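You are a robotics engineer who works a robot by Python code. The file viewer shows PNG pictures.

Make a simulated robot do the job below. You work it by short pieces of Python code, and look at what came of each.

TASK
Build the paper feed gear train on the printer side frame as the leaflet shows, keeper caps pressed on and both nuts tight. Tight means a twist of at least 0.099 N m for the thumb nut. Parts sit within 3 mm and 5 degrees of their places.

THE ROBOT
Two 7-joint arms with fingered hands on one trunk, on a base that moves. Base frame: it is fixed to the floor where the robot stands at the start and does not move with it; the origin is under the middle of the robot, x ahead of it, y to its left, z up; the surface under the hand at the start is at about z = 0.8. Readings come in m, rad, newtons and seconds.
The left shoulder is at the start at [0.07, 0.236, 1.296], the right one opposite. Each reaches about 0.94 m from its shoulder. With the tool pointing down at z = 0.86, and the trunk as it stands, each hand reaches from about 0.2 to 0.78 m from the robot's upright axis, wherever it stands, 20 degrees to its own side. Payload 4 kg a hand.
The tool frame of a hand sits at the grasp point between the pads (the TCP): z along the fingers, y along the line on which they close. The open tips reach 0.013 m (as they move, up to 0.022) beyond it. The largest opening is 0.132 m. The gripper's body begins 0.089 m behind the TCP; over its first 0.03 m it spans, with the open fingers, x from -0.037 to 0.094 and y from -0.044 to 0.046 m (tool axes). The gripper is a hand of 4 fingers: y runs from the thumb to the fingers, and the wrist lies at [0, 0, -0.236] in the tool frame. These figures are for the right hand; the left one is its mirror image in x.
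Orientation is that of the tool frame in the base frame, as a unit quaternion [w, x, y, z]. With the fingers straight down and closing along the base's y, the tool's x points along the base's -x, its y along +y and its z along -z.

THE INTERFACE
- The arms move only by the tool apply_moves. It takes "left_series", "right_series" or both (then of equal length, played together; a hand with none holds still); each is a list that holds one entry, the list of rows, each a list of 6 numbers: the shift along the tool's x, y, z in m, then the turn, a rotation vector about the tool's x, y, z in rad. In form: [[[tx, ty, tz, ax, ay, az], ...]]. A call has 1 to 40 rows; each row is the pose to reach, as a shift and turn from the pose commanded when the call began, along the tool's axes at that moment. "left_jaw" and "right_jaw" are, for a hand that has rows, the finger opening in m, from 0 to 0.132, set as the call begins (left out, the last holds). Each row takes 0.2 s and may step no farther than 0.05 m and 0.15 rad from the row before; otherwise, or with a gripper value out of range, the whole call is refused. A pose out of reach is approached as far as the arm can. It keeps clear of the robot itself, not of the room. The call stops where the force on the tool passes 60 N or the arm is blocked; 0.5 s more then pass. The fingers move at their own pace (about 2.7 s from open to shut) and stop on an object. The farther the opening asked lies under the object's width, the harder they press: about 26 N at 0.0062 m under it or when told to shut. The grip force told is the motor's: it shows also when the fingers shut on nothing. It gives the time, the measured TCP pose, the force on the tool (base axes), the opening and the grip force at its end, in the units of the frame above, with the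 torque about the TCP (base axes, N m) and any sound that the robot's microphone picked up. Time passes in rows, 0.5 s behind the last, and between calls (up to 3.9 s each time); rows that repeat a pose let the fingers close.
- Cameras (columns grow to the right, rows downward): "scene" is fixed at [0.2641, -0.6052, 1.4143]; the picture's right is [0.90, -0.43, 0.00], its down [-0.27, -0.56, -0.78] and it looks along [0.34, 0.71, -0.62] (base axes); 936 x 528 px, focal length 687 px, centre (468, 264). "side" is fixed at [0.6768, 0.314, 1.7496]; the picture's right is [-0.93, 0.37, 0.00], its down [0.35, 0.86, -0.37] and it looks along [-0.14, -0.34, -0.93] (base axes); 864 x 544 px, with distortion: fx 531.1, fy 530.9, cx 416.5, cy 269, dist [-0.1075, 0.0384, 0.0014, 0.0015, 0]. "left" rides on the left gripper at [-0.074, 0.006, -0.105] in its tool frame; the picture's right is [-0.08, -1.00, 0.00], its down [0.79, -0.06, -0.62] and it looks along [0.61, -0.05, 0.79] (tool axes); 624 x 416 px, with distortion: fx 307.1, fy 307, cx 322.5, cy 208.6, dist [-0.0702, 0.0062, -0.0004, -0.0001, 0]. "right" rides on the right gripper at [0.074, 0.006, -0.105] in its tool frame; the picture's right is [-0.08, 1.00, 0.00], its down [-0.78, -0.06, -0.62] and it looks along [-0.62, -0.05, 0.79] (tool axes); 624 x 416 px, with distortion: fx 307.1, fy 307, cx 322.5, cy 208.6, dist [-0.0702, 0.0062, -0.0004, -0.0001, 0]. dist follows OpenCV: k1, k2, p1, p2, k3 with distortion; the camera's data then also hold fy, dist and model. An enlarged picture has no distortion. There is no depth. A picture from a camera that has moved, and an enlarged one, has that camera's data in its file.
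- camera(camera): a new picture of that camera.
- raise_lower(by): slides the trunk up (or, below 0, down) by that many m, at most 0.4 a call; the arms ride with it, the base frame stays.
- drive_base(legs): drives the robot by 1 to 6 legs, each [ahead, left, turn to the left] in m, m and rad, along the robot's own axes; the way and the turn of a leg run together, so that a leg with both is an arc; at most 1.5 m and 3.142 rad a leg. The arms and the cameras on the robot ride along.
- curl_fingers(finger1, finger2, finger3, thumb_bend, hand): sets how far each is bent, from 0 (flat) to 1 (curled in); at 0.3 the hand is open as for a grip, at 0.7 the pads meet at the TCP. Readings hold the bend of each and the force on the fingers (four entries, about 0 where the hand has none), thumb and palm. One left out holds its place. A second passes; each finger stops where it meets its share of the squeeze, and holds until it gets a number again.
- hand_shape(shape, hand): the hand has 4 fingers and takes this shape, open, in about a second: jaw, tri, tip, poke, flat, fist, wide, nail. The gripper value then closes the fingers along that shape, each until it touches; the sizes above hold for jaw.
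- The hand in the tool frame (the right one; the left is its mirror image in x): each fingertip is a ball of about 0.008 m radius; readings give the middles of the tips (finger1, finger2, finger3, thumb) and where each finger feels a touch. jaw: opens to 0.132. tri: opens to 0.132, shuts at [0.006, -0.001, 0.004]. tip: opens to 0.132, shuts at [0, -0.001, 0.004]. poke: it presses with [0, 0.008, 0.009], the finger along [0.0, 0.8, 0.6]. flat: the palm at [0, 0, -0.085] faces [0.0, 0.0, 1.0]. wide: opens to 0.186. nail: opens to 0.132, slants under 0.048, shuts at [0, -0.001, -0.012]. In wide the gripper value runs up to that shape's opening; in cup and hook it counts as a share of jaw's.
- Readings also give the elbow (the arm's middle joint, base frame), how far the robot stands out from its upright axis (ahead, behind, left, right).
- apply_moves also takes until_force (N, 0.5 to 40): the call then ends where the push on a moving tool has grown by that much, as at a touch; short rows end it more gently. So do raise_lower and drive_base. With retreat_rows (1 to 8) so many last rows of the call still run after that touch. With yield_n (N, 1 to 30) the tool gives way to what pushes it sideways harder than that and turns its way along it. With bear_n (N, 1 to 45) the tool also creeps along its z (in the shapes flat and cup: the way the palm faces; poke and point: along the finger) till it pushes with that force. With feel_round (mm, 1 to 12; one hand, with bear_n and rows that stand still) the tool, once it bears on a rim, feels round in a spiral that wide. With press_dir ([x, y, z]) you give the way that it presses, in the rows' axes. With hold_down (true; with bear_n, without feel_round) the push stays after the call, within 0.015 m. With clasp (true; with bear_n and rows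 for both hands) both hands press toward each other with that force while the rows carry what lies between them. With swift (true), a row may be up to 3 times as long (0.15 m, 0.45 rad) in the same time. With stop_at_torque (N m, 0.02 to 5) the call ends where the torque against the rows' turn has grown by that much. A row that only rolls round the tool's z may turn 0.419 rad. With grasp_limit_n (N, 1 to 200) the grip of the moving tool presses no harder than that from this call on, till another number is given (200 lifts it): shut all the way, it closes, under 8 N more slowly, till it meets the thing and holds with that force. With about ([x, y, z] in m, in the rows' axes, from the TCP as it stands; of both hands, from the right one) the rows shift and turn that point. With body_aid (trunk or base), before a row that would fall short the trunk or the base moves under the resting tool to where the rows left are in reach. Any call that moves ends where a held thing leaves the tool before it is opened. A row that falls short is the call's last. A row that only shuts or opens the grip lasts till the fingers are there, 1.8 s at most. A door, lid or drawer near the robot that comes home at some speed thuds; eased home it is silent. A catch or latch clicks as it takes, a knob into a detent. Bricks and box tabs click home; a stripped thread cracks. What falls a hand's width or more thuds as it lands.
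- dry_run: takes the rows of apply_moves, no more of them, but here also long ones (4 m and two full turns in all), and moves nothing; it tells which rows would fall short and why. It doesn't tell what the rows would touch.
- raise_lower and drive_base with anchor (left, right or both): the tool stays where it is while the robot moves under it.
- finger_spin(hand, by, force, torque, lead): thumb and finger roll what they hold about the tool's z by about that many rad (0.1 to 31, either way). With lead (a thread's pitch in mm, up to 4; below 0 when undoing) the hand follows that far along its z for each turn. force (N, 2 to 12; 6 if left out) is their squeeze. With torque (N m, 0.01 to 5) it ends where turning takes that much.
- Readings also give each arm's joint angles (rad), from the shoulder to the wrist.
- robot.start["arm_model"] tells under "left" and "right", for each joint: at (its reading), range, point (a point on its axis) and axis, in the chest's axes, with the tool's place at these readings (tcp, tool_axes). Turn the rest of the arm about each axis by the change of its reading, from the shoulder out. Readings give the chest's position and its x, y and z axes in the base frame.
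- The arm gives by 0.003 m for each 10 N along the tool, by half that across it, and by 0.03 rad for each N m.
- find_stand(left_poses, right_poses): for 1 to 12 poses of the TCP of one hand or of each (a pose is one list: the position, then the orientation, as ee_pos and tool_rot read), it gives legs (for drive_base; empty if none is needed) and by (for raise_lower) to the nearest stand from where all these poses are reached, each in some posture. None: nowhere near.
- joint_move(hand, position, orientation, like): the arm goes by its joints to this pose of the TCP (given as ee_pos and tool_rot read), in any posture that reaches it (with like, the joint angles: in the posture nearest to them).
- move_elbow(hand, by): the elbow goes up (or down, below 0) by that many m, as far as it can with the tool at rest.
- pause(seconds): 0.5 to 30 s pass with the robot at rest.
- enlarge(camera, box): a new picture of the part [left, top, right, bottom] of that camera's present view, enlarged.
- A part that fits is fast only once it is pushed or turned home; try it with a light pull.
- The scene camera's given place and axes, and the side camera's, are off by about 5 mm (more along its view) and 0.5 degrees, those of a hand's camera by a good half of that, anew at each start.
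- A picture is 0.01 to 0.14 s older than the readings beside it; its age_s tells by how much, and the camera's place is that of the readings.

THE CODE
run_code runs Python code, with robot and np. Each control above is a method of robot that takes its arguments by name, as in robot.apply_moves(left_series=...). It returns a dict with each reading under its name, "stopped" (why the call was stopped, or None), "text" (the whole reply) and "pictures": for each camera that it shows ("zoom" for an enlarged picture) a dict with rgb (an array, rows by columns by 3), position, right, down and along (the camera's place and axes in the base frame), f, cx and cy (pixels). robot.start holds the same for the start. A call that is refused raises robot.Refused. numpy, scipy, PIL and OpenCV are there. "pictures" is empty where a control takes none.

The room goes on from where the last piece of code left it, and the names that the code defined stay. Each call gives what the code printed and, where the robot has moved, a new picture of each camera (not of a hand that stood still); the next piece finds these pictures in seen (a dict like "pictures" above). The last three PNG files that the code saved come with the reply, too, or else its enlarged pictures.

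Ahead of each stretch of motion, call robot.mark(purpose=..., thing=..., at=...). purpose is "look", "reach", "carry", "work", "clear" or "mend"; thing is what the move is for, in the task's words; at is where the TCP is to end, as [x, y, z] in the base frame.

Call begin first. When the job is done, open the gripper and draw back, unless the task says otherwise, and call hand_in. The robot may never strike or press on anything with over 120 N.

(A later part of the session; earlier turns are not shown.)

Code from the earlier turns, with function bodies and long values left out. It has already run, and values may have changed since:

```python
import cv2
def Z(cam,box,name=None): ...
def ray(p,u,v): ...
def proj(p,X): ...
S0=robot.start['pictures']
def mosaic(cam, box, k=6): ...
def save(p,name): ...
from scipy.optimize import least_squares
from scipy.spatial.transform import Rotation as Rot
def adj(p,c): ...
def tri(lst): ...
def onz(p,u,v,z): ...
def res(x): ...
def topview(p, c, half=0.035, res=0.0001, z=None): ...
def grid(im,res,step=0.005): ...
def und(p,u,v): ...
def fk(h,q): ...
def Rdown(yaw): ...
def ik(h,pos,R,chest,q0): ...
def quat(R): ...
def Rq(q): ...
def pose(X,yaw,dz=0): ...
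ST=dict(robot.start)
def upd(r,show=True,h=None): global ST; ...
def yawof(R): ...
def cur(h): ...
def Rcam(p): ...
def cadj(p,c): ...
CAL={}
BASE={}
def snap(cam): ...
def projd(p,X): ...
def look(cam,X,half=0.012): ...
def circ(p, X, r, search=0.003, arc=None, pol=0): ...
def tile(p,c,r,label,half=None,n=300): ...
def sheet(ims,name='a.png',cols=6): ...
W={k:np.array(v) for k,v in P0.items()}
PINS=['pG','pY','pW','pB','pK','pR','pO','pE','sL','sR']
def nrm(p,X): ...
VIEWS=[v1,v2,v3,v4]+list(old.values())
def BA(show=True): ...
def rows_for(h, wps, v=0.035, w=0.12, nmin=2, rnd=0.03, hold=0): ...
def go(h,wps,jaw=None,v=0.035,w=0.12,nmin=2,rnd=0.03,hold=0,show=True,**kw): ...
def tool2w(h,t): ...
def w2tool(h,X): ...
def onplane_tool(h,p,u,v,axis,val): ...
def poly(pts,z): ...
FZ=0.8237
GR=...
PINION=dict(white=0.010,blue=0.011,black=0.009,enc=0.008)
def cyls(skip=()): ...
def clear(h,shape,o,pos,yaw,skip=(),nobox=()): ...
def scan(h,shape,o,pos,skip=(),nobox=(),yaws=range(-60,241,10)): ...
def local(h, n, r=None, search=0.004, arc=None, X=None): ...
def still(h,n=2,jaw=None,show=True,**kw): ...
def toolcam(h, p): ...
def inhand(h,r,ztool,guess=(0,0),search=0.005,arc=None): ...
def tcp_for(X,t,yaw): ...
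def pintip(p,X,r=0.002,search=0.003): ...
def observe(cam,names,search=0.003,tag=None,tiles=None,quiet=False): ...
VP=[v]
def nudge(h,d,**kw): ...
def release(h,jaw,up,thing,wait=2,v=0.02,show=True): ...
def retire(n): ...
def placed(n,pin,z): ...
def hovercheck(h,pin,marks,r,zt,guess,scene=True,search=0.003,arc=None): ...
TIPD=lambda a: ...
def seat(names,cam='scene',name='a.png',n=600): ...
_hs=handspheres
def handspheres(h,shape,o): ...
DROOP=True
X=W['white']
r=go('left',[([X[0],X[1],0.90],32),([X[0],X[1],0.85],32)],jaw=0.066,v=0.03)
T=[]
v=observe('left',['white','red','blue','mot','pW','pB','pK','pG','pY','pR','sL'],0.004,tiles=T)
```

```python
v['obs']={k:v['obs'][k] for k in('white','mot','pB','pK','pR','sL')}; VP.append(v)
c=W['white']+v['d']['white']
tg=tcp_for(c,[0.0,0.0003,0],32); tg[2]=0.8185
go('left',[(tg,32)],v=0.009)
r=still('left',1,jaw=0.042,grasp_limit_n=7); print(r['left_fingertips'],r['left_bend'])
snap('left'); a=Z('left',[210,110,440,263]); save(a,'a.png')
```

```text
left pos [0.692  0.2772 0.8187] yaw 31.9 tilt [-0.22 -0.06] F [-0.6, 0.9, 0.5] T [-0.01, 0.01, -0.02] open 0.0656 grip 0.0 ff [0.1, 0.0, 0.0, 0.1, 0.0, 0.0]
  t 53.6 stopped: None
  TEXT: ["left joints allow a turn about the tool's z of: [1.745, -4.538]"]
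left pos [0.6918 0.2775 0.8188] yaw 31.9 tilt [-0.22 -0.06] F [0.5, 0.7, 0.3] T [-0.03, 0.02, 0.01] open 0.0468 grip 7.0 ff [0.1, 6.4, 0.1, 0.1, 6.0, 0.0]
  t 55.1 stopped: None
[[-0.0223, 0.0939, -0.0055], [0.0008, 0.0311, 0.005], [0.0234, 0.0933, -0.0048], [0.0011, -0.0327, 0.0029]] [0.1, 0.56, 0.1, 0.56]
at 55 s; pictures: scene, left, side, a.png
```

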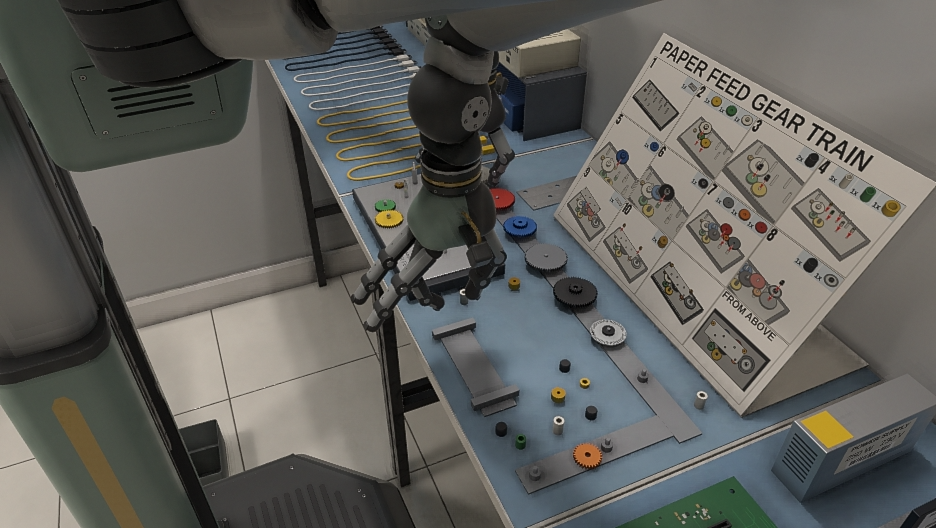

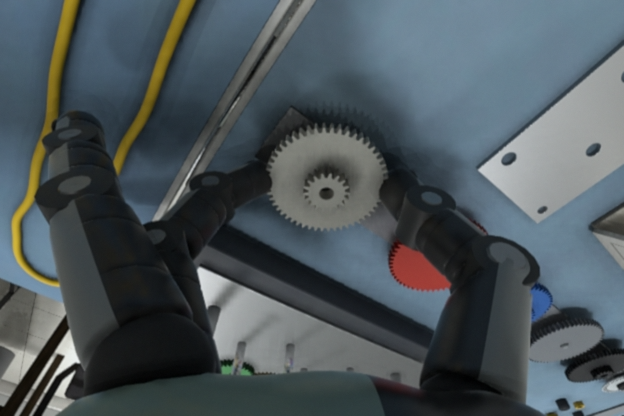

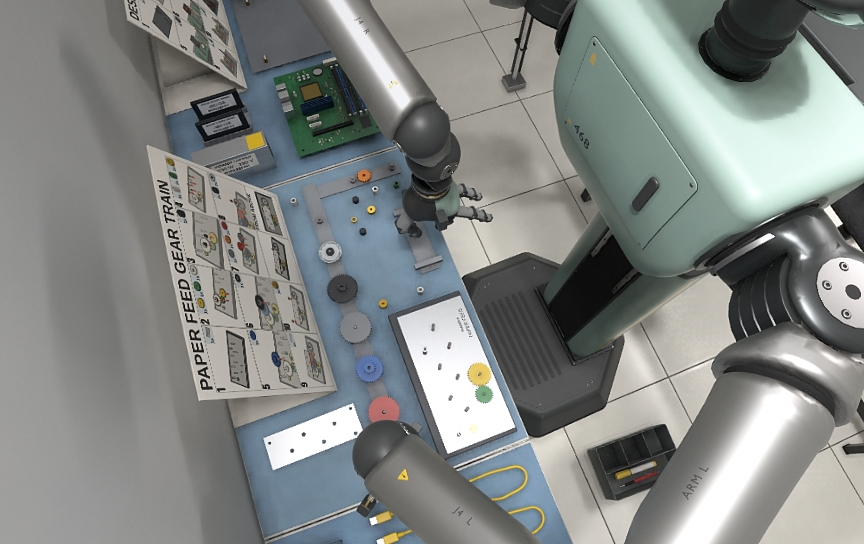

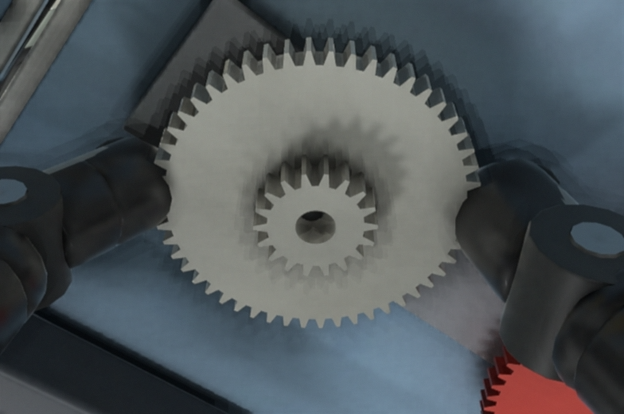

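```python
p0,_=cur('left'); zt=p0[2]-W['white'][2]; a0=a
HT,s,im=inhand('left',0.00322,zt,(0,0),0.002); print(HT,s)
HB=HT+[0,0,0.011]
tg=tcp_for(W['pW']+[0,0,0.006],HB,64)
robot.mark(purpose='carry',thing='white gear',at=[float(tg[0]),float(tg[1]),0.84])
go('left',[(p0+[0,0,0.015],None)],v=0.008,show=False)
r=go('left',[([p0[0]-0.005,p0[1],0.895],40),([tg[0],tg[1],0.895],64),(tg,64)],v=0.03,rnd=0.04)
print(r['left_fingertips'])
e,HT=hovercheck('left','pW',['pY','pG','pB','pK','pO','pR','sL','sR','mot','red','blue','hb'],0.00322,zt,HT[:2])
a=Z('left',[210,110,440,263]); save(np.hstack([a0['rgb'],a['rgb']]),'c.png')
```

```text
[ 0.0019  0.0017 -0.0032] 2.8486742973327637
  TEXT: ["left joints allow a turn about the tool's z of: [1.745, -4.538]"]
left pos [0.5638 0.2508 0.8718] yaw 64.0 tilt [0.1  0.06] F [-0.8, 0.0, 0.1] T [-0.02, 0.02, -0.02] open 0.0461 grip 6.7 ff [0.0, 6.5, 0.0, 0.0, 6.6, 0.1]
  t 58.5 stopped: None
  TEXT: ["left joints allow a turn about the tool's z of: [2.618, -3.491]"]
[[-0.0228, 0.0803, 0.0029], [0.0008, 0.0311, 0.005], [0.0225, 0.0798, 0.0033], [-0.0009, -0.0328, 0.004]]
left pY [-0.96  1.38] 2.0 | left pG [-2.82 -0.12] 1.3 | left pB [ 1.86 -0.72] 1.6 | left pK [-1.2   1.62] 2.0 | left pO [-1.08  2.28] 3.7 | left pR [-1.5   1.86] 5.7 | left sL [-2.04  2.22] 3.2 | left sR [-1.68  2.28] 5.6 | left mot [-1.23  0.4 ] 9.9 | left red [-2.3  1. ] 9.0 | left blue [-2.3   1.73] 9.8 | 
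used ['pR', 'sR'] corr mm [ 1.5 -1.3  0.3 -2.6 -0.3  1.3]
in hand [-0.001   0.0006 -0.0032] 9.2 hand cam: hole-pin mm [ 4.3   1.47 18.41]
scene hole-pin mm [ 4.03  1.54 18.41] 9.3
side hole-pin mm [ 2.9   0.53 18.41] 1.5
at 58 s; pictures: scene, left, side, b.png, a.png, c.png
```

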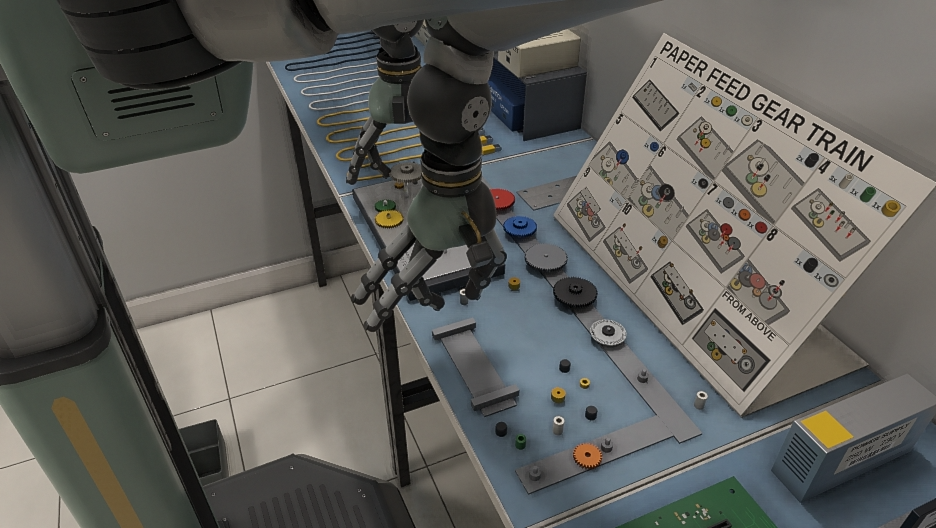

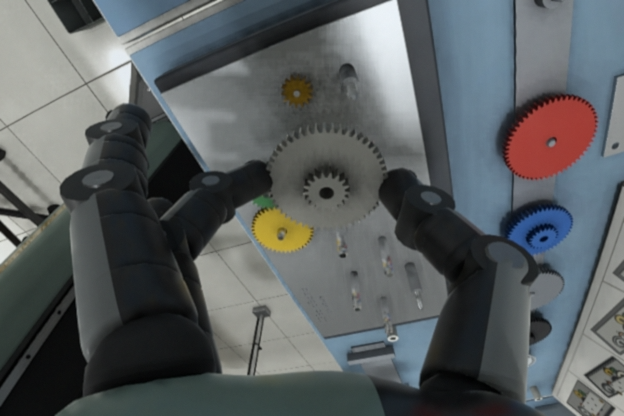

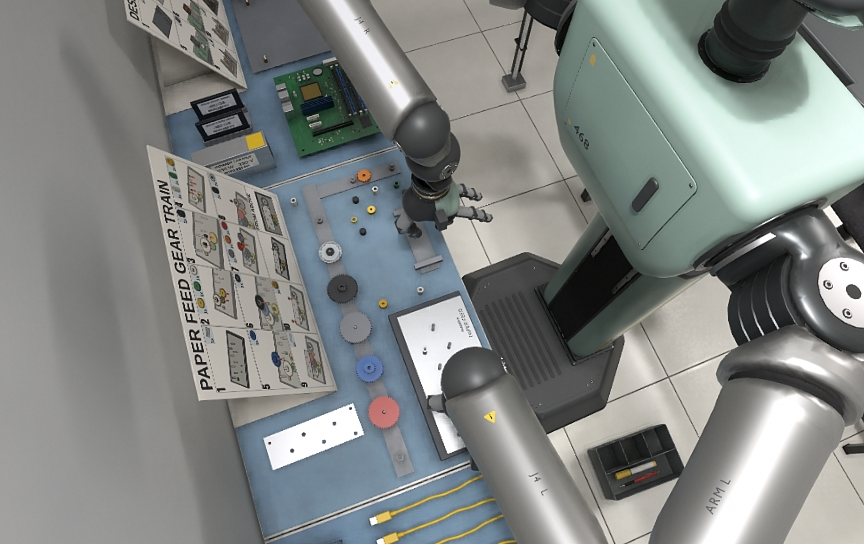

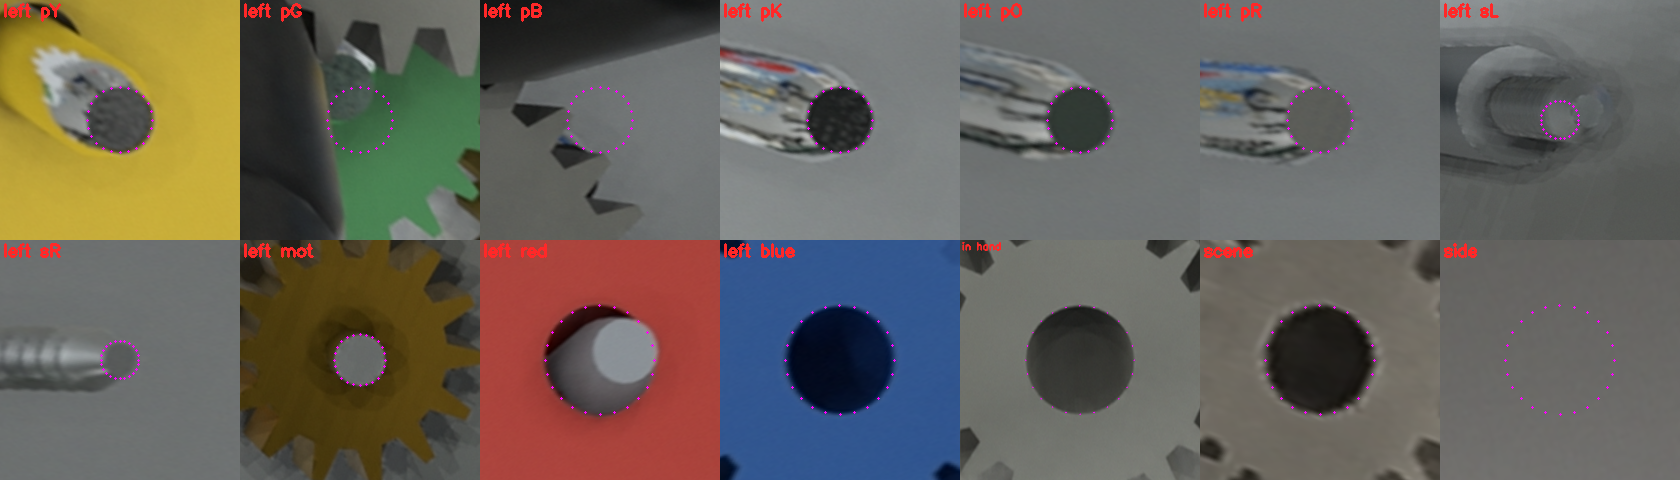

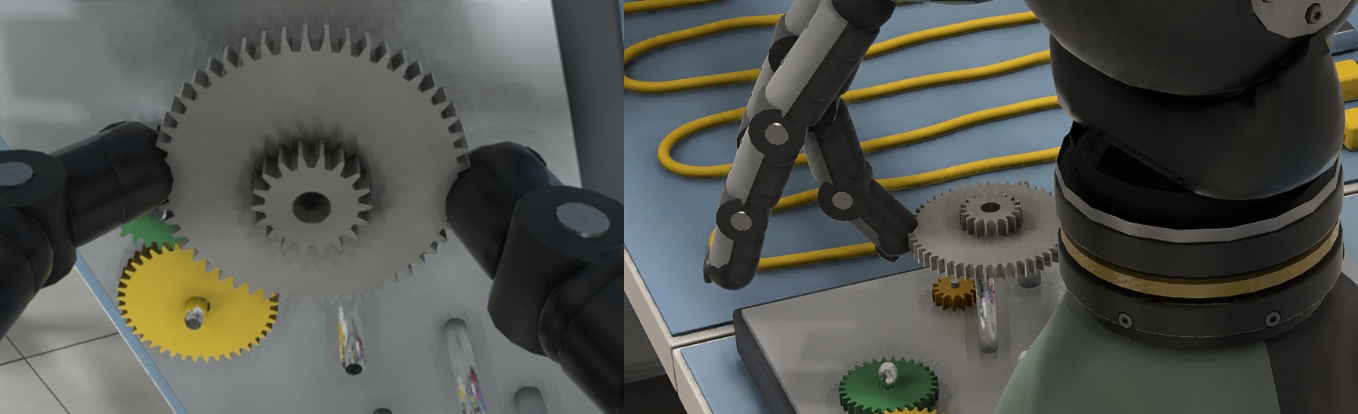

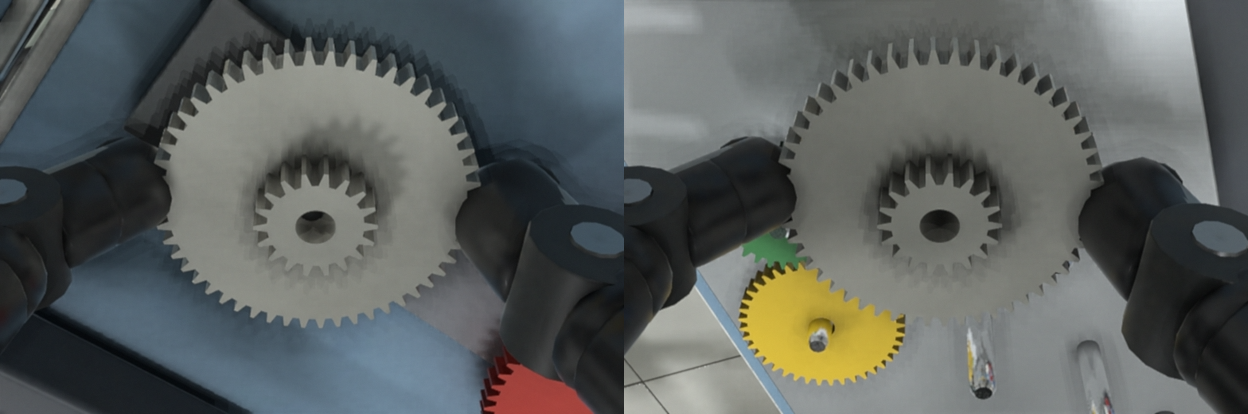

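```python
MOUNT={}
for h in('left','right'):
    p=S0[h]; R=Rq(robot.start[h+'_tool_rot']); t=R.T@(p['position']-np.array(robot.start[h+'_ee_pos'])); print(h,t,R.T@Rcam(p))
def mount(h):
    s=1 if h=='right' else -1
    return MOUNT[h]
ts=[];Rs=[]
for h,s in(('right',1),('left',-1)):
    p=S0[h]; R=Rq(robot.start[h+'_tool_rot']); t=R.T@(p['position']-np.array(robot.start[h+'_ee_pos'])); Rc=R.T@Rcam(p)
    if s<0: t=t*[-1,1,1]; Rc=np.diag([-1.,1,1])@Rc@np.diag([-1.,1,1])
    ts.append(t); Rs.append(Rc)
tm=np.mean(ts,0); Rm=Rot.from_matrix(Rs).mean().as_matrix()
MOUNT={'right':(tm,Rm),'left':(tm*[-1,1,1],np.diag([-1.,1,1])@Rm@np.diag([-1.,1,1]))}
print(tm,Rm)
def snap(cam):
    p=BASE[cam]=robot.camera(camera=cam)['pictures'][cam]
    if cam in MOUNT:
        t,Rc=MOUNT[cam]; R=Rcam(p)@Rc.T; ST[cam+'_ee_pos']=np.array(p['position'])-R@t; ST[cam+'_tool_rot']=quat(R)
    return p
for h in('left','right'):
    a_,Ra=cur(h); snap(h); b_,Rb=cur(h); print(h,(b_-a_)*1000,Rot.from_matrix(Rb@Ra.T).as_rotvec()*1000)
VP.pop()
v=observe('left',['pY','pK','pO','pR','sR','mot','red','blue'],0.003); VP.append(v)
for vv in VP:
    if 's' in vv:
        for n in list(vv['obs']):
            if n in PINS and vv['s'][n]<1.9: vv['obs'].pop(n)
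# landmarks that have moved since
for vv in VP:
    if 'green' in vv['obs']: vv['obs']['green_0']=vv['obs'].pop('green')
VIEWS+=VP; VP=[]
retire('white'); BA()
print({n:np.round(W[n],4).tolist() for n in PINS+['mot']})
```

```text
left [-0.0739  0.0047 -0.1051] [[-0.0762  0.7853  0.6144]
 [-0.9971 -0.0593 -0.0478]
 [-0.0011 -0.6162  0.7876]]
right [ 0.075   0.0067 -0.1057] [[-0.0763 -0.7846 -0.6153]
 [ 0.9971 -0.06   -0.0472]
 [ 0.0001 -0.6171  0.7869]]
[ 0.0745  0.0057 -0.1054] [[-0.0762 -0.785  -0.6148]
 [ 0.9971 -0.0597 -0.0475]
 [ 0.0006 -0.6167  0.7872]]
left [-0.6139 -0.923  -0.259 ] [-1.3645 -1.2713  2.8476]
right [1.2287 1.4446 1.2904] [-0.4562 -0.3479  0.2074]
left pY [-0.96  1.38] 2.2 | left pK [-1.2   1.62] 2.2 | left pO [-1.08  2.28] 3.6 | left pR [-1.5   1.86] 5.5 | left sR [-1.68  2.22] 5.5 | left mot [-1.23  0.4 ] 9.7 | left red [-2.3  1. ] 9.1 | left blue [-2.3   1.73] 10.3 | 
scene None rms mm 0.05 worst sL 
side None rms mm 0.06 worst pE 
right None rms mm 0.03 worst grey [ 0.1  0.3  0.5  0.5  0.  -0.7]
left None rms mm 0.09 worst sR [-0.1  0.1 -0.8  0.1 -0.5  0.2]
scene None rms mm 0.24 worst fFL 
side None rms mm 0.15 worst fFL 
right None rms mm 0.21 worst cap3 [-0.3 -0.1  0.1 -0.4 -0.5 -0.8]
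left None rms mm 0.15 worst pY [-0.3  0.6  0.5  0.4  0.4 -0.2]
right None rms mm 0.03 worst black [ 0.1 -0.3  0.1 -0.1 -0.3  0.8]
right None rms mm 0.03 worst yellow_0 [-1.   0.6 -0.1  0.1  0.9  0.3]
right None rms mm 0.03 worst white_0 [-0.7  0.1 -0.2  0.6  0.2  0.5]
right None rms mm 0.03 worst sL [ 0.1 -0.6 -0.4 -0.9 -0.1 -0.5]
right None rms mm 0.02 worst ys [ 0.2 -0.1 -0.2 -0.6  0.5 -0.1]
right None rms mm 0.02 worst pK [ 0.4 -0.4  0.3 -0.  -0.6 -0.8]
left None rms mm 0.03 worst pB [-0.3  0.2 -0.3 -0.1 -0.5 -1.7]
left None rms mm 0.04 worst blue [ 0.8 -0.   0.7 -0.2  0.5  1. ]
scene [-1.6758  0.248  11.6183 -3.505  -3.3845  2.8919]
side [-0.1733 -2.1318  1.7883 -4.5832  0.4007  3.4658]
right [-2.064  -3.4883 -1.7585  0.4051 -3.1041  2.5298]
left [-1.2531  0.8972 -3.5647  0.5246 -3.2249 -0.9089]
{'pG': [0.5214, 0.2366, 0.8354], 'pY': [0.5144, 0.2024, 0.8354], 'pW': [0.5604, 0.2492, 0.8564], 'pB': [0.5783, 0.2216, 0.8564], 'pK': [0.5529, 0.1934, 0.8564], 'pR': [0.5745, 0.1659, 0.8564], 'pO': [0.5445, 0.1379, 0.8564], 'pE': [0.5578, 0.0971, 0.8564], 'sL': [0.5873, 0.2813, 0.8625], 'sR': [0.5872, 0.1304, 0.8623], 'mot': [0.5614, 0.2822, 0.8305]}
at 58 s; pictures: 395_zoom.png, 396_zoom.png, 397_zoom.png
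```

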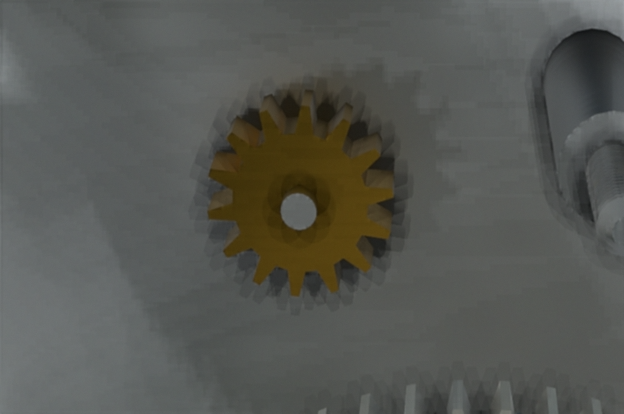

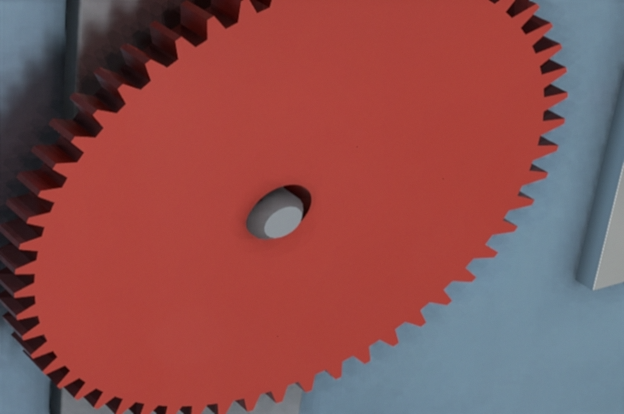

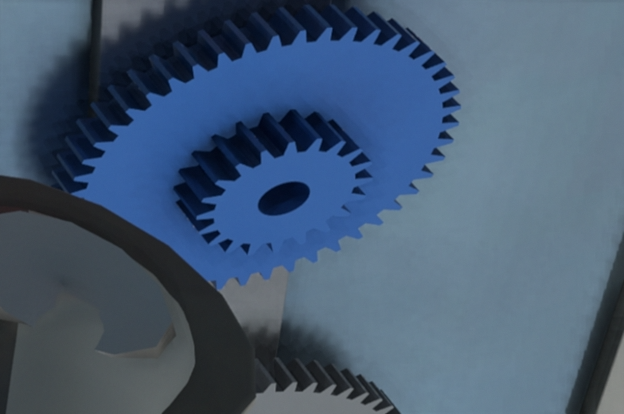

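```python
EST={h:cur(h) for h in('left','right')}
def cur(h): return EST[h][0].copy(),EST[h][1].copy()
def rd(h): return np.array(ST[h+'_ee_pos'],float),Rq(ST[h+'_tool_rot'])
def estcam(h,p):
    t,Rc=MOUNT[h]; p0,R=cur(h); q=dict(p); q['position']=p0+R@t; Rw=R@Rc
    q['right'],q['down'],q['along']=Rw[:,0],Rw[:,1],Rw[:,2]; return q
def snap(cam):
    BASE[cam]=robot.camera(camera=cam)['pictures'][cam]; return BASE[cam]
def fix(cam,p): return cadj(estcam(cam,p) if cam in MOUNT else p,CAL[cam])
def look(cam,X,half=0.012):
    b=fix(cam,BASE[cam]); (u,v),z=projd(b,X); h,w=b['rgb'].shape[:2]
    if z<0.02 or not(2<u<w-2 and 2<v<h-2): return None
    xn=nrm(b,X)
    if np.hypot(*xn)>1.4: return None
    hh=max(h/12,half*b['f']/z*1.1); hh=min(hh,h/2); hw=hh*w/h
    u=np.clip(u,hw,w-hw); v=np.clip(v,hh,h-hh)
    raw=Z(cam,[float(u-hw),float(v-hh),float(u+hw),float(v+hh)])
    q=fix(cam,raw); q['raw']={k:raw[k] for k in raw if k!='rgb'}; q['cam']=cam
    return q
def occluded(h,X):
    # is the line from the hand camera to X cut by the hand's own fingers?
    shape=ST[h+'_shape']; S=_hs(h,shape if shape in('tip','nail') else 'tip',ST[h+'_opening'],ST[h+'_bend'][0]>0.15)[:-1]
    o=MOUNT[h][0]; d=w2tool(h,X)-o; L=np.linalg.norm(d); d/=L
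    s=np.clip((S[:,:3]-o)@d,0,L); return bool((np.linalg.norm(S[:,:3]-o-s[:,None]*d,axis=1)<S[:,3]).any())
def locate(h,marks,search=0.003,tiles=None,quiet=False):
    marks=[n for n in marks if not occluded(h,W[n])]
    v=observe(h,marks,search,tiles=tiles,quiet=quiet)
    good=[n for n in v['d'] if v['s'][n]>(1.9 if n in PINS else 6.5)]
    q0=fix(h,v['pose']); pT,RT=cur(h)
    def ap(d,X): return pT+Rot.from_rotvec(d[3:]).apply(np.array(X)-pT)+d[:3]
    def err(d,ns):
        XX=np.array([W[n] for n in ns]); O=np.array([v['obs'][n] for n in ns])
        q=adj(q0,np.r_[ap(d,q0['position'])-q0['position'],d[3:]])
        return (nrm(q,XX)-O)*np.linalg.norm(XX-q['position'],axis=1)[:,None]
    def fit(ns): return least_squares(lambda d:np.r_[err(d,ns).ravel()/0.00008,d[:3]/[0.0015,0.0015,0.0008],d[3:]/0.004],np.zeros(6),x_scale=0.001).x
    best=[]
    import itertools
    for pr in (itertools.combinations(good,2) if len(good)>2 else [good]):
        d=fit(list(pr)); inl=[n for n,e in zip(good,np.linalg.norm(err(d,good),axis=1)) if e<0.0003]
        if len(inl)>len(best): best=inl
        if len(best)>=len(good)-0: break
    if len(best)<2: print('LOCATE FAILED',good); return None
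    d=fit(best); EST[h]=(pT+d[:3],Rot.from_rotvec(d[3:]).as_matrix()@RT)
    v['obs']={n:v['obs'][n] for n in best}; VP.append(v)
    print('locate used',best,'corr',np.round(d*1000,1),'rms %.2f'%(1000*np.sqrt((err(d,best)**2).mean())),'pos',EST[h][0],'tilt',np.round(np.degrees(EST[h][1][:2,2]),2))
    return d
def track(h,rows,r,soft=False):
    p0,R0=cur(h); pr,Rr=rd(h); rows=np.array(rows)
    P=np.vstack([p0,p0+rows[:,:3]@R0.T]); V=np.vstack([np.zeros(3),rows[:,3:]])
    if r['stopped'] or soft:
        best=None
        for i in range(len(P)-1):
            d=P[i+1]-P[i]; t=np.clip((pr-P[i])@d/(d@d+1e-12),0,1); q=P[i]+t*d; e=np.linalg.norm(q-pr)
            if best is None or e<best[0]: best=(e,q,V[i]+t*(V[i+1]-V[i]))
        q=best[1].copy()
        if soft: q[2]=pr[2]
        EST[h]=(q,R0@Rot.from_rotvec(best[2]).as_matrix())
    else: EST[h]=(P[-1],R0@Rot.from_rotvec(V[-1]).as_matrix())
    e=np.linalg.norm(EST[h][0]-pr); ea=np.linalg.norm(Rot.from_matrix(EST[h][1].T@Rr).as_rotvec())
    if e>0.004 or ea>0.02: print('  !! estimate differs from reading',e,ea); EST[h]=(pr,Rr)
def play(h,rows,jaw=None,show=True,**kw):
    a={h+'_series':[rows]}
    if jaw is not None: a[h+'_jaw']=jaw
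    r=robot.apply_moves(**a,**kw); upd(r,False); track(h,rows,r,soft=('bear_n' in kw))
    extra=[l for l in r['text'].split('\n') if l and not(l.startswith(('left_','right_','clock','trunk','robot x','stands','chest','right joints','left joints')))]
    if show: print(h,'est',EST[h][0],'rd',np.array(r[h+'_ee_pos']),'yaw %.1f'%yawof(rd(h)[1]),'F',r[h+'_contact_force'],'T',r[h+'_ft_torque'],'open',r[h+'_opening'],'ff',r[h+'_finger forces'],'t',r['clock'])
    if extra: print('  TEXT:',[x[:230] for x in extra])
    return r
def go(h,wps,jaw=None,v=0.035,w=0.12,nmin=2,rnd=0.03,hold=0,show=True,**kw):
    return play(h,rows_for(h,wps,v,w,nmin,rnd,hold),jaw,show,**kw)
def still(h,n=2,jaw=None,show=True,**kw): return play(h,[[0.0]*6]*n,jaw,show,**kw)
def release(h,jaw,up,thing,wait=2,v=0.02,show=True):
    p0,R0=cur(h); robot.mark(purpose='clear',thing=thing,at=[float(x) for x in p0+[0,0,up]])
    return play(h,[[0.0]*6]*wait+rows_for(h,[(p0+[0,0,up],None)],v=v),jaw,show)
def hovercheck(h,pin,marks,r,zt,guess,others=('scene',),search=0.003,arc=None,half=0.03):
    T=[]; locate(h,marks,tiles=T,quiet=True)
    t,s,im=inhand(h,r,zt,guess,search,arc); T.append(cv2.resize(im,(240,240)))
    Xh=tool2w(h,t); e=Xh-W[pin]
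    print('in hand',t,round(s,1),'hand cam: hole-pin mm',np.round(e*1000,2))
    for cam in others:
        snap(cam); p=look(cam,Xh,max(0.012,1.5*r))
        if p is None: continue
        c,s=circ(p,Xh,r,0.002); print(cam,'hole-pin mm',np.round((c-W[pin])*1000,2),round(s,1)); T.append(tile(p,c,r,cam,n=240))
    a=look(h,Xh,half); snap('scene'); b=look('scene',Xh,half)
    top=np.hstack([a['rgb'],cv2.resize(b['rgb'],(734,a['rgb'].shape[0]))])
    T=[cv2.resize(x,(194,194),interpolation=cv2.INTER_AREA) for x in T]
    while len(T)%7: T.append(np.zeros_like(T[0]))
    save(np.vstack([top]+[np.hstack(T[i:i+7]) for i in range(0,len(T),7)]),'a.png')
    return e,t
e,HT=hovercheck('left','pW',['pY','pG','pB','pK','pO','pR','sR','mot','red','blue'],0.00322,zt,HT[:2])
```

```text
locate used ['pY', 'pK', 'pO', 'pR', 'sR', 'mot', 'red', 'blue'] corr [ 0.8 -0.1  0.8  0.2  0.7  1.1] rms 0.03 pos [0.564  0.2498 0.8723] tilt [ 0.13 -0.01]
in hand [-0.0017  0.0001 -0.0032] 9.0 hand cam: hole-pin mm [ 4.27  2.15 19.04]
scene hole-pin mm [ 3.74  0.59 19.04] 9.3
at 58 s; pictures: a.png
```

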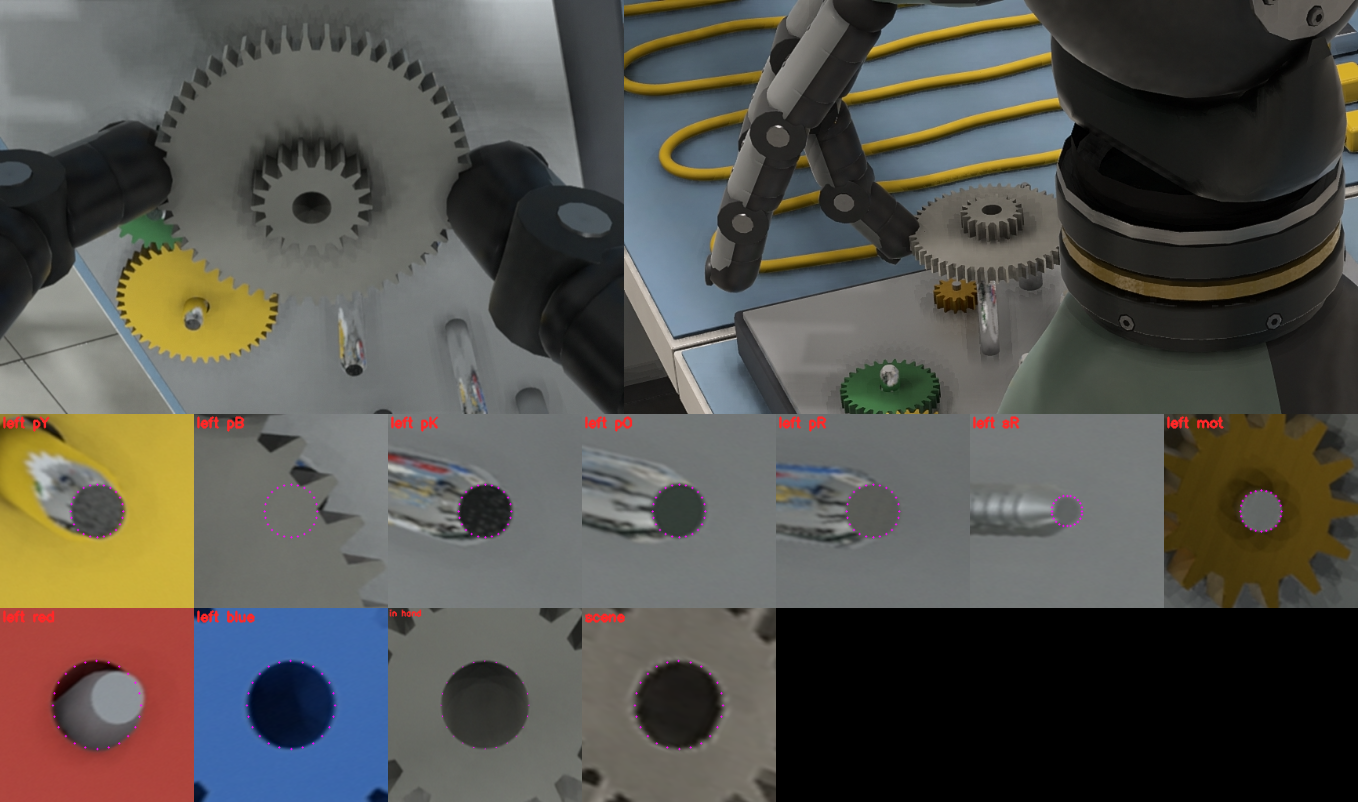

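```python
def hovercheck(h,pin,marks,r,zt,guess,others=('scene',),search=0.003,arc=None,half=0.03):
    T=[]; locate(h,marks,tiles=T,quiet=True)
    t,s,im=inhand(h,r,zt,guess,search,arc); T.append(cv2.resize(im,(240,240)))
    Xh=tool2w(h,t); e=Xh-W[pin]; oh=fix(h,BASE[h])['position']
    print('in hand',t,round(s,1),'hand cam: hole-pin mm',np.round(e*1000,2))
    for cam in others:
        snap(cam); p=look(cam,Xh,max(0.012,1.5*r))
        if p is None: continue
        c,s=circ(p,Xh,r,0.0025); T.append(tile(p,c,r,cam,n=240))
        A=np.zeros((3,3)); b=np.zeros(3)
        for o,x in((oh,Xh),(p['position'],c)):
            d=(x-o)/np.linalg.norm(x-o); Pm=np.eye(3)-np.outer(d,d); A+=Pm; b+=Pm@o
        A[2,2]+=0.01; b[2]+=0.01*Xh[2]; X3=np.linalg.solve(A,b)
        print(cam,'hole-pin mm',np.round((c-W[pin])*1000,2),round(s,1),'both:',np.round((X3-W[pin])*1000,2),'in tool',w2tool(h,X3))
    a=look(h,Xh,half); snap('scene'); b=look('scene',Xh,half)
    top=np.hstack([a['rgb'],cv2.resize(b['rgb'],(734,a['rgb'].shape[0]))])
    T=[cv2.resize(x,(194,194),interpolation=cv2.INTER_AREA) for x in T]
    while len(T)%7: T.append(np.zeros_like(T[0]))
    save(np.vstack([top]+[np.hstack(T[i:i+7]) for i in range(0,len(T),7)]),'a.png')
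    return e,t
zt=-0.0025
nudge('left',[[-0.00405,-0.0017,-0.0045]],v=0.004)
e,HT=hovercheck('left','pW',['pY','pK','pO','pR','sR','mot','red','blue'],0.00322,zt,HT[:2])
```

```text
left est [0.5599 0.2481 0.8678] rd [0.5615 0.2484 0.8654] yaw 64.0 F [0.2, -0.4, 0.6] T [-0.02, -0.01, -0.01] open 0.0461 ff [0.1, 6.5, 0.0, 0.0, 6.4, 0.0] t 59.7

locate used ['pY', 'pO', 'pR', 'sR', 'mot', 'red', 'blue'] corr [ 0.7 -0.5 -1.  -0.4  0.6 -1.1] rms 0.04 pos [0.5606 0.2476 0.8669] tilt [ 0.09 -0.03]
in hand [-0.0013  0.     -0.0025] 8.0 hand cam: hole-pin mm [ 0.72 -0.44 12.94]
scene hole-pin mm [ 0.92  0.32 12.94] 9.0 both: [ 0.77 -0.21 13.26] in tool [-0.0015  0.0001 -0.0028]
at 60 s; pictures: scene, left, side, a.png
```

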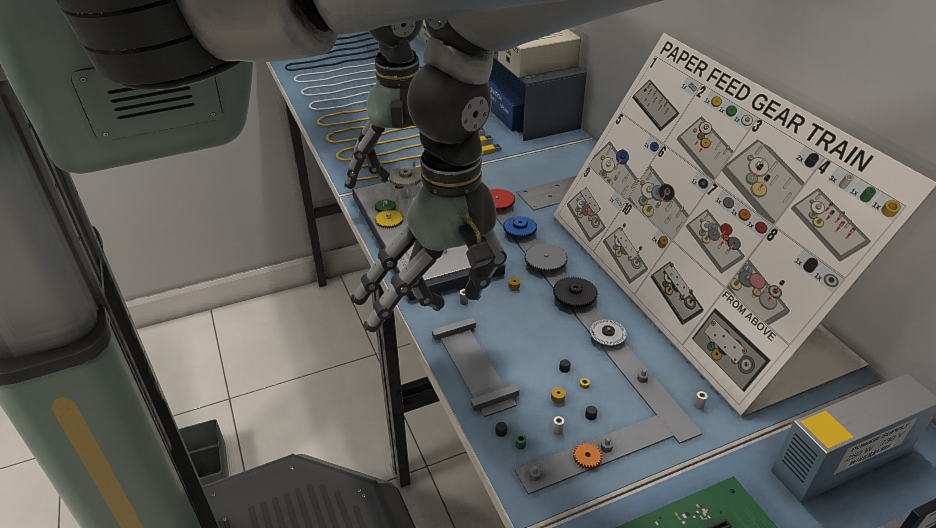

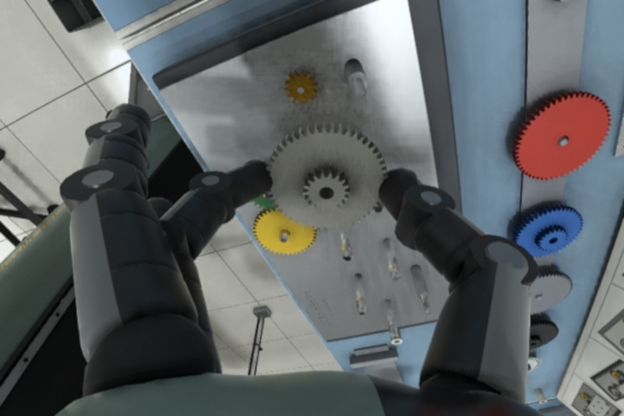

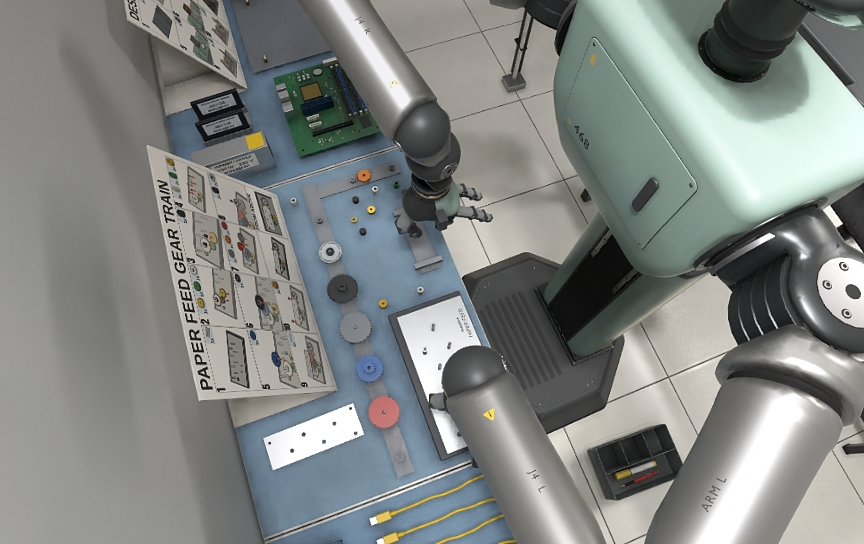

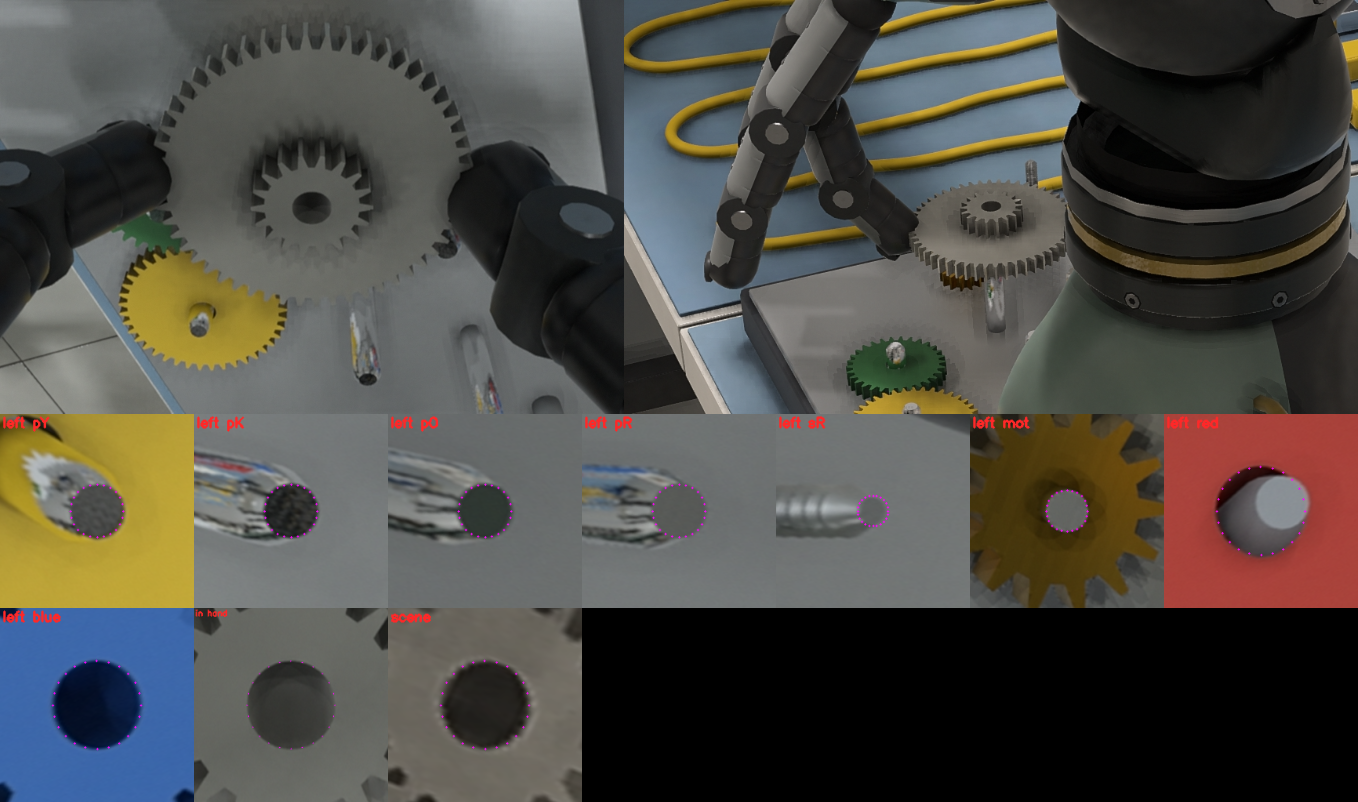

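```python
def view2(h,X,half=0.03,name='a.png',cam='scene'):
    snap(h); snap(cam); a=look(h,X,half); b=look(cam,X,half)
    save(np.hstack([a['rgb'],cv2.resize(b['rgb'],(int(b['rgb'].shape[1]*a['rgb'].shape[0]/b['rgb'].shape[0]),a['rgb'].shape[0]))]),name)
r=nudge('left',[[-0.0007,0.0002,-0.001],[-0.0007,0.0002,-0.028]],v=0.004,rnd=0,until_force=4)
view2('left',tool2w('left',HT),0.035)
```

```text
left est [0.5599 0.2478 0.8389] rd [0.5602 0.2492 0.8386] yaw 64.0 F [-1.3, 0.2, -0.5] T [0.03, -0.04, -0.02] open 0.0461 ff [0.0, 6.7, 0.0, 0.1, 6.6, 0.0] t 62.1
at 62 s; pictures: scene, left, side, a.png
```

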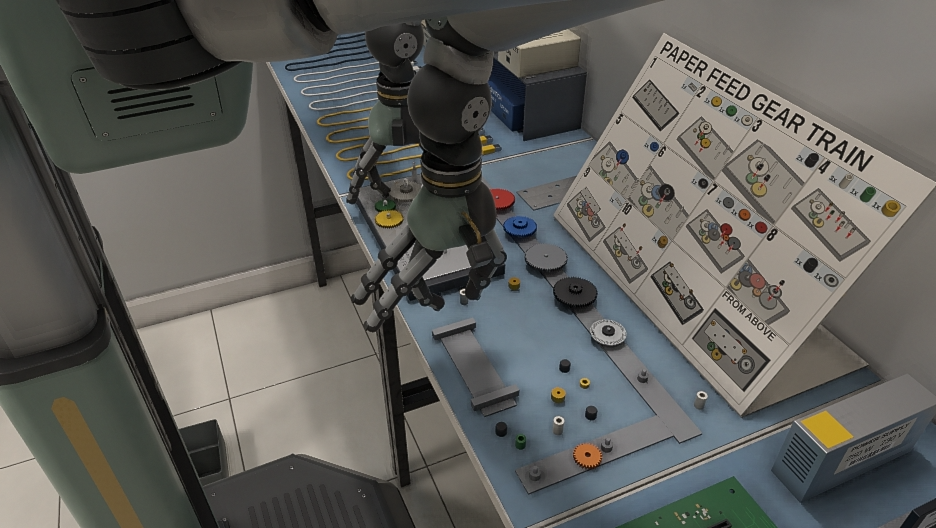

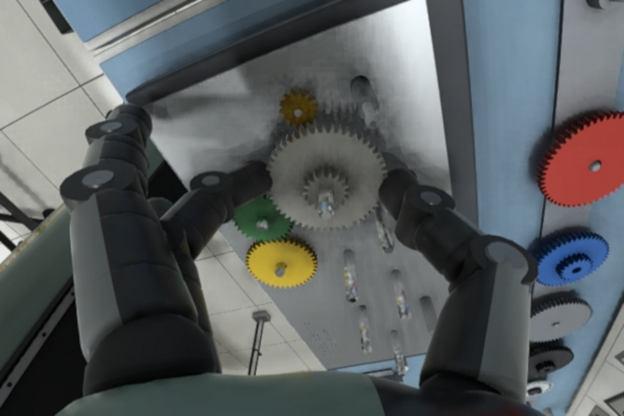

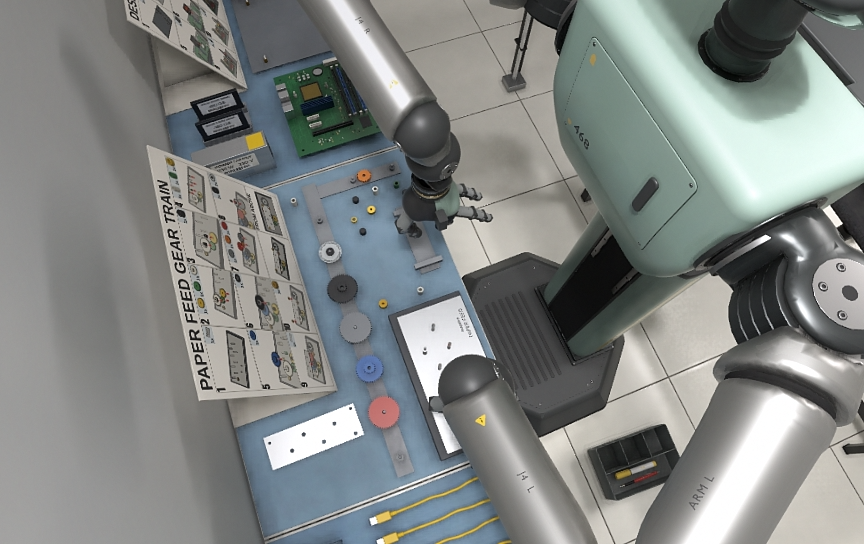

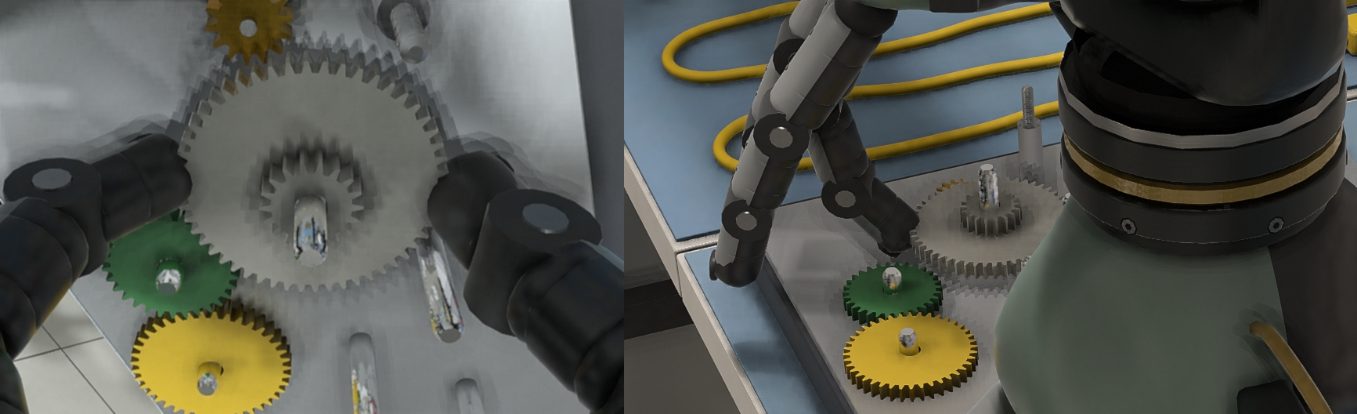

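```python
p0,_=cur('left'); robot.mark(purpose='clear',thing='white gear',at=[0.72,0.29,0.93])
rows=[[0.0]*6]*2+rows_for('left',[(p0+[0,0,0.065],64),([0.72,0.29,0.93],30)],v=0.03,rnd=0.03)
play('left',rows,jaw=0.058)
W['white']=np.r_[W['pW'][:2],FZ+0.011]; FZ=W['fFR'][2]; print(FZ)
for g,pin in(('yellow','pY'),('green','pG')): W[g]=np.r_[W[pin][:2],FZ+0.005]
W['white']=np.r_[W['pW'][:2],FZ+0.011]
locate('left',['pY','pG','pW','pB','pK','pO','pR','pE','sL','sR','mot','red','blue'])
sheet(seat(['white'],'left')+seat(['white'],'side')+seat(['white'],'scene'),'a.png')
```

```text
left est [0.72 0.29 0.93] rd [0.7214 0.2907 0.9293] yaw 30.0 F [0.6, 0.6, -0.1] T [-0.03, 0.0, 0.0] open 0.0573 ff [0.1, 0.1, 0.0, 0.0, 0.0, 0.1] t 65.7
0.8231906864752198
left pY [1.62 1.98] 1.9 | left pG [ 1.56 -2.34] 2.3 | left pW [1.14 1.38] 3.8 | left pB [0.9 1.5] 3.9 | left pK [1.14 1.8 ] 3.0 | left pO [1.2  2.22] 3.4 | left pR [0.9  1.86] 4.3 | left pE [-2.82  1.62] 2.4 | left sL [1.08 1.14] 4.0 | left sR [0.6  1.98] 3.5 | left mot [1.37 1.23] 10.9 | 
locate used ['pW', 'pB', 'pK', 'pO', 'pR', 'sL', 'sR', 'mot'] corr [ 0.3 -0.5  0.3 -0.1  4.7  2.8] rms 0.04 pos [0.7203 0.2895 0.9303] tilt [-0.27 -0.01]
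at 66 s; pictures: scene, left, side, a.png
```

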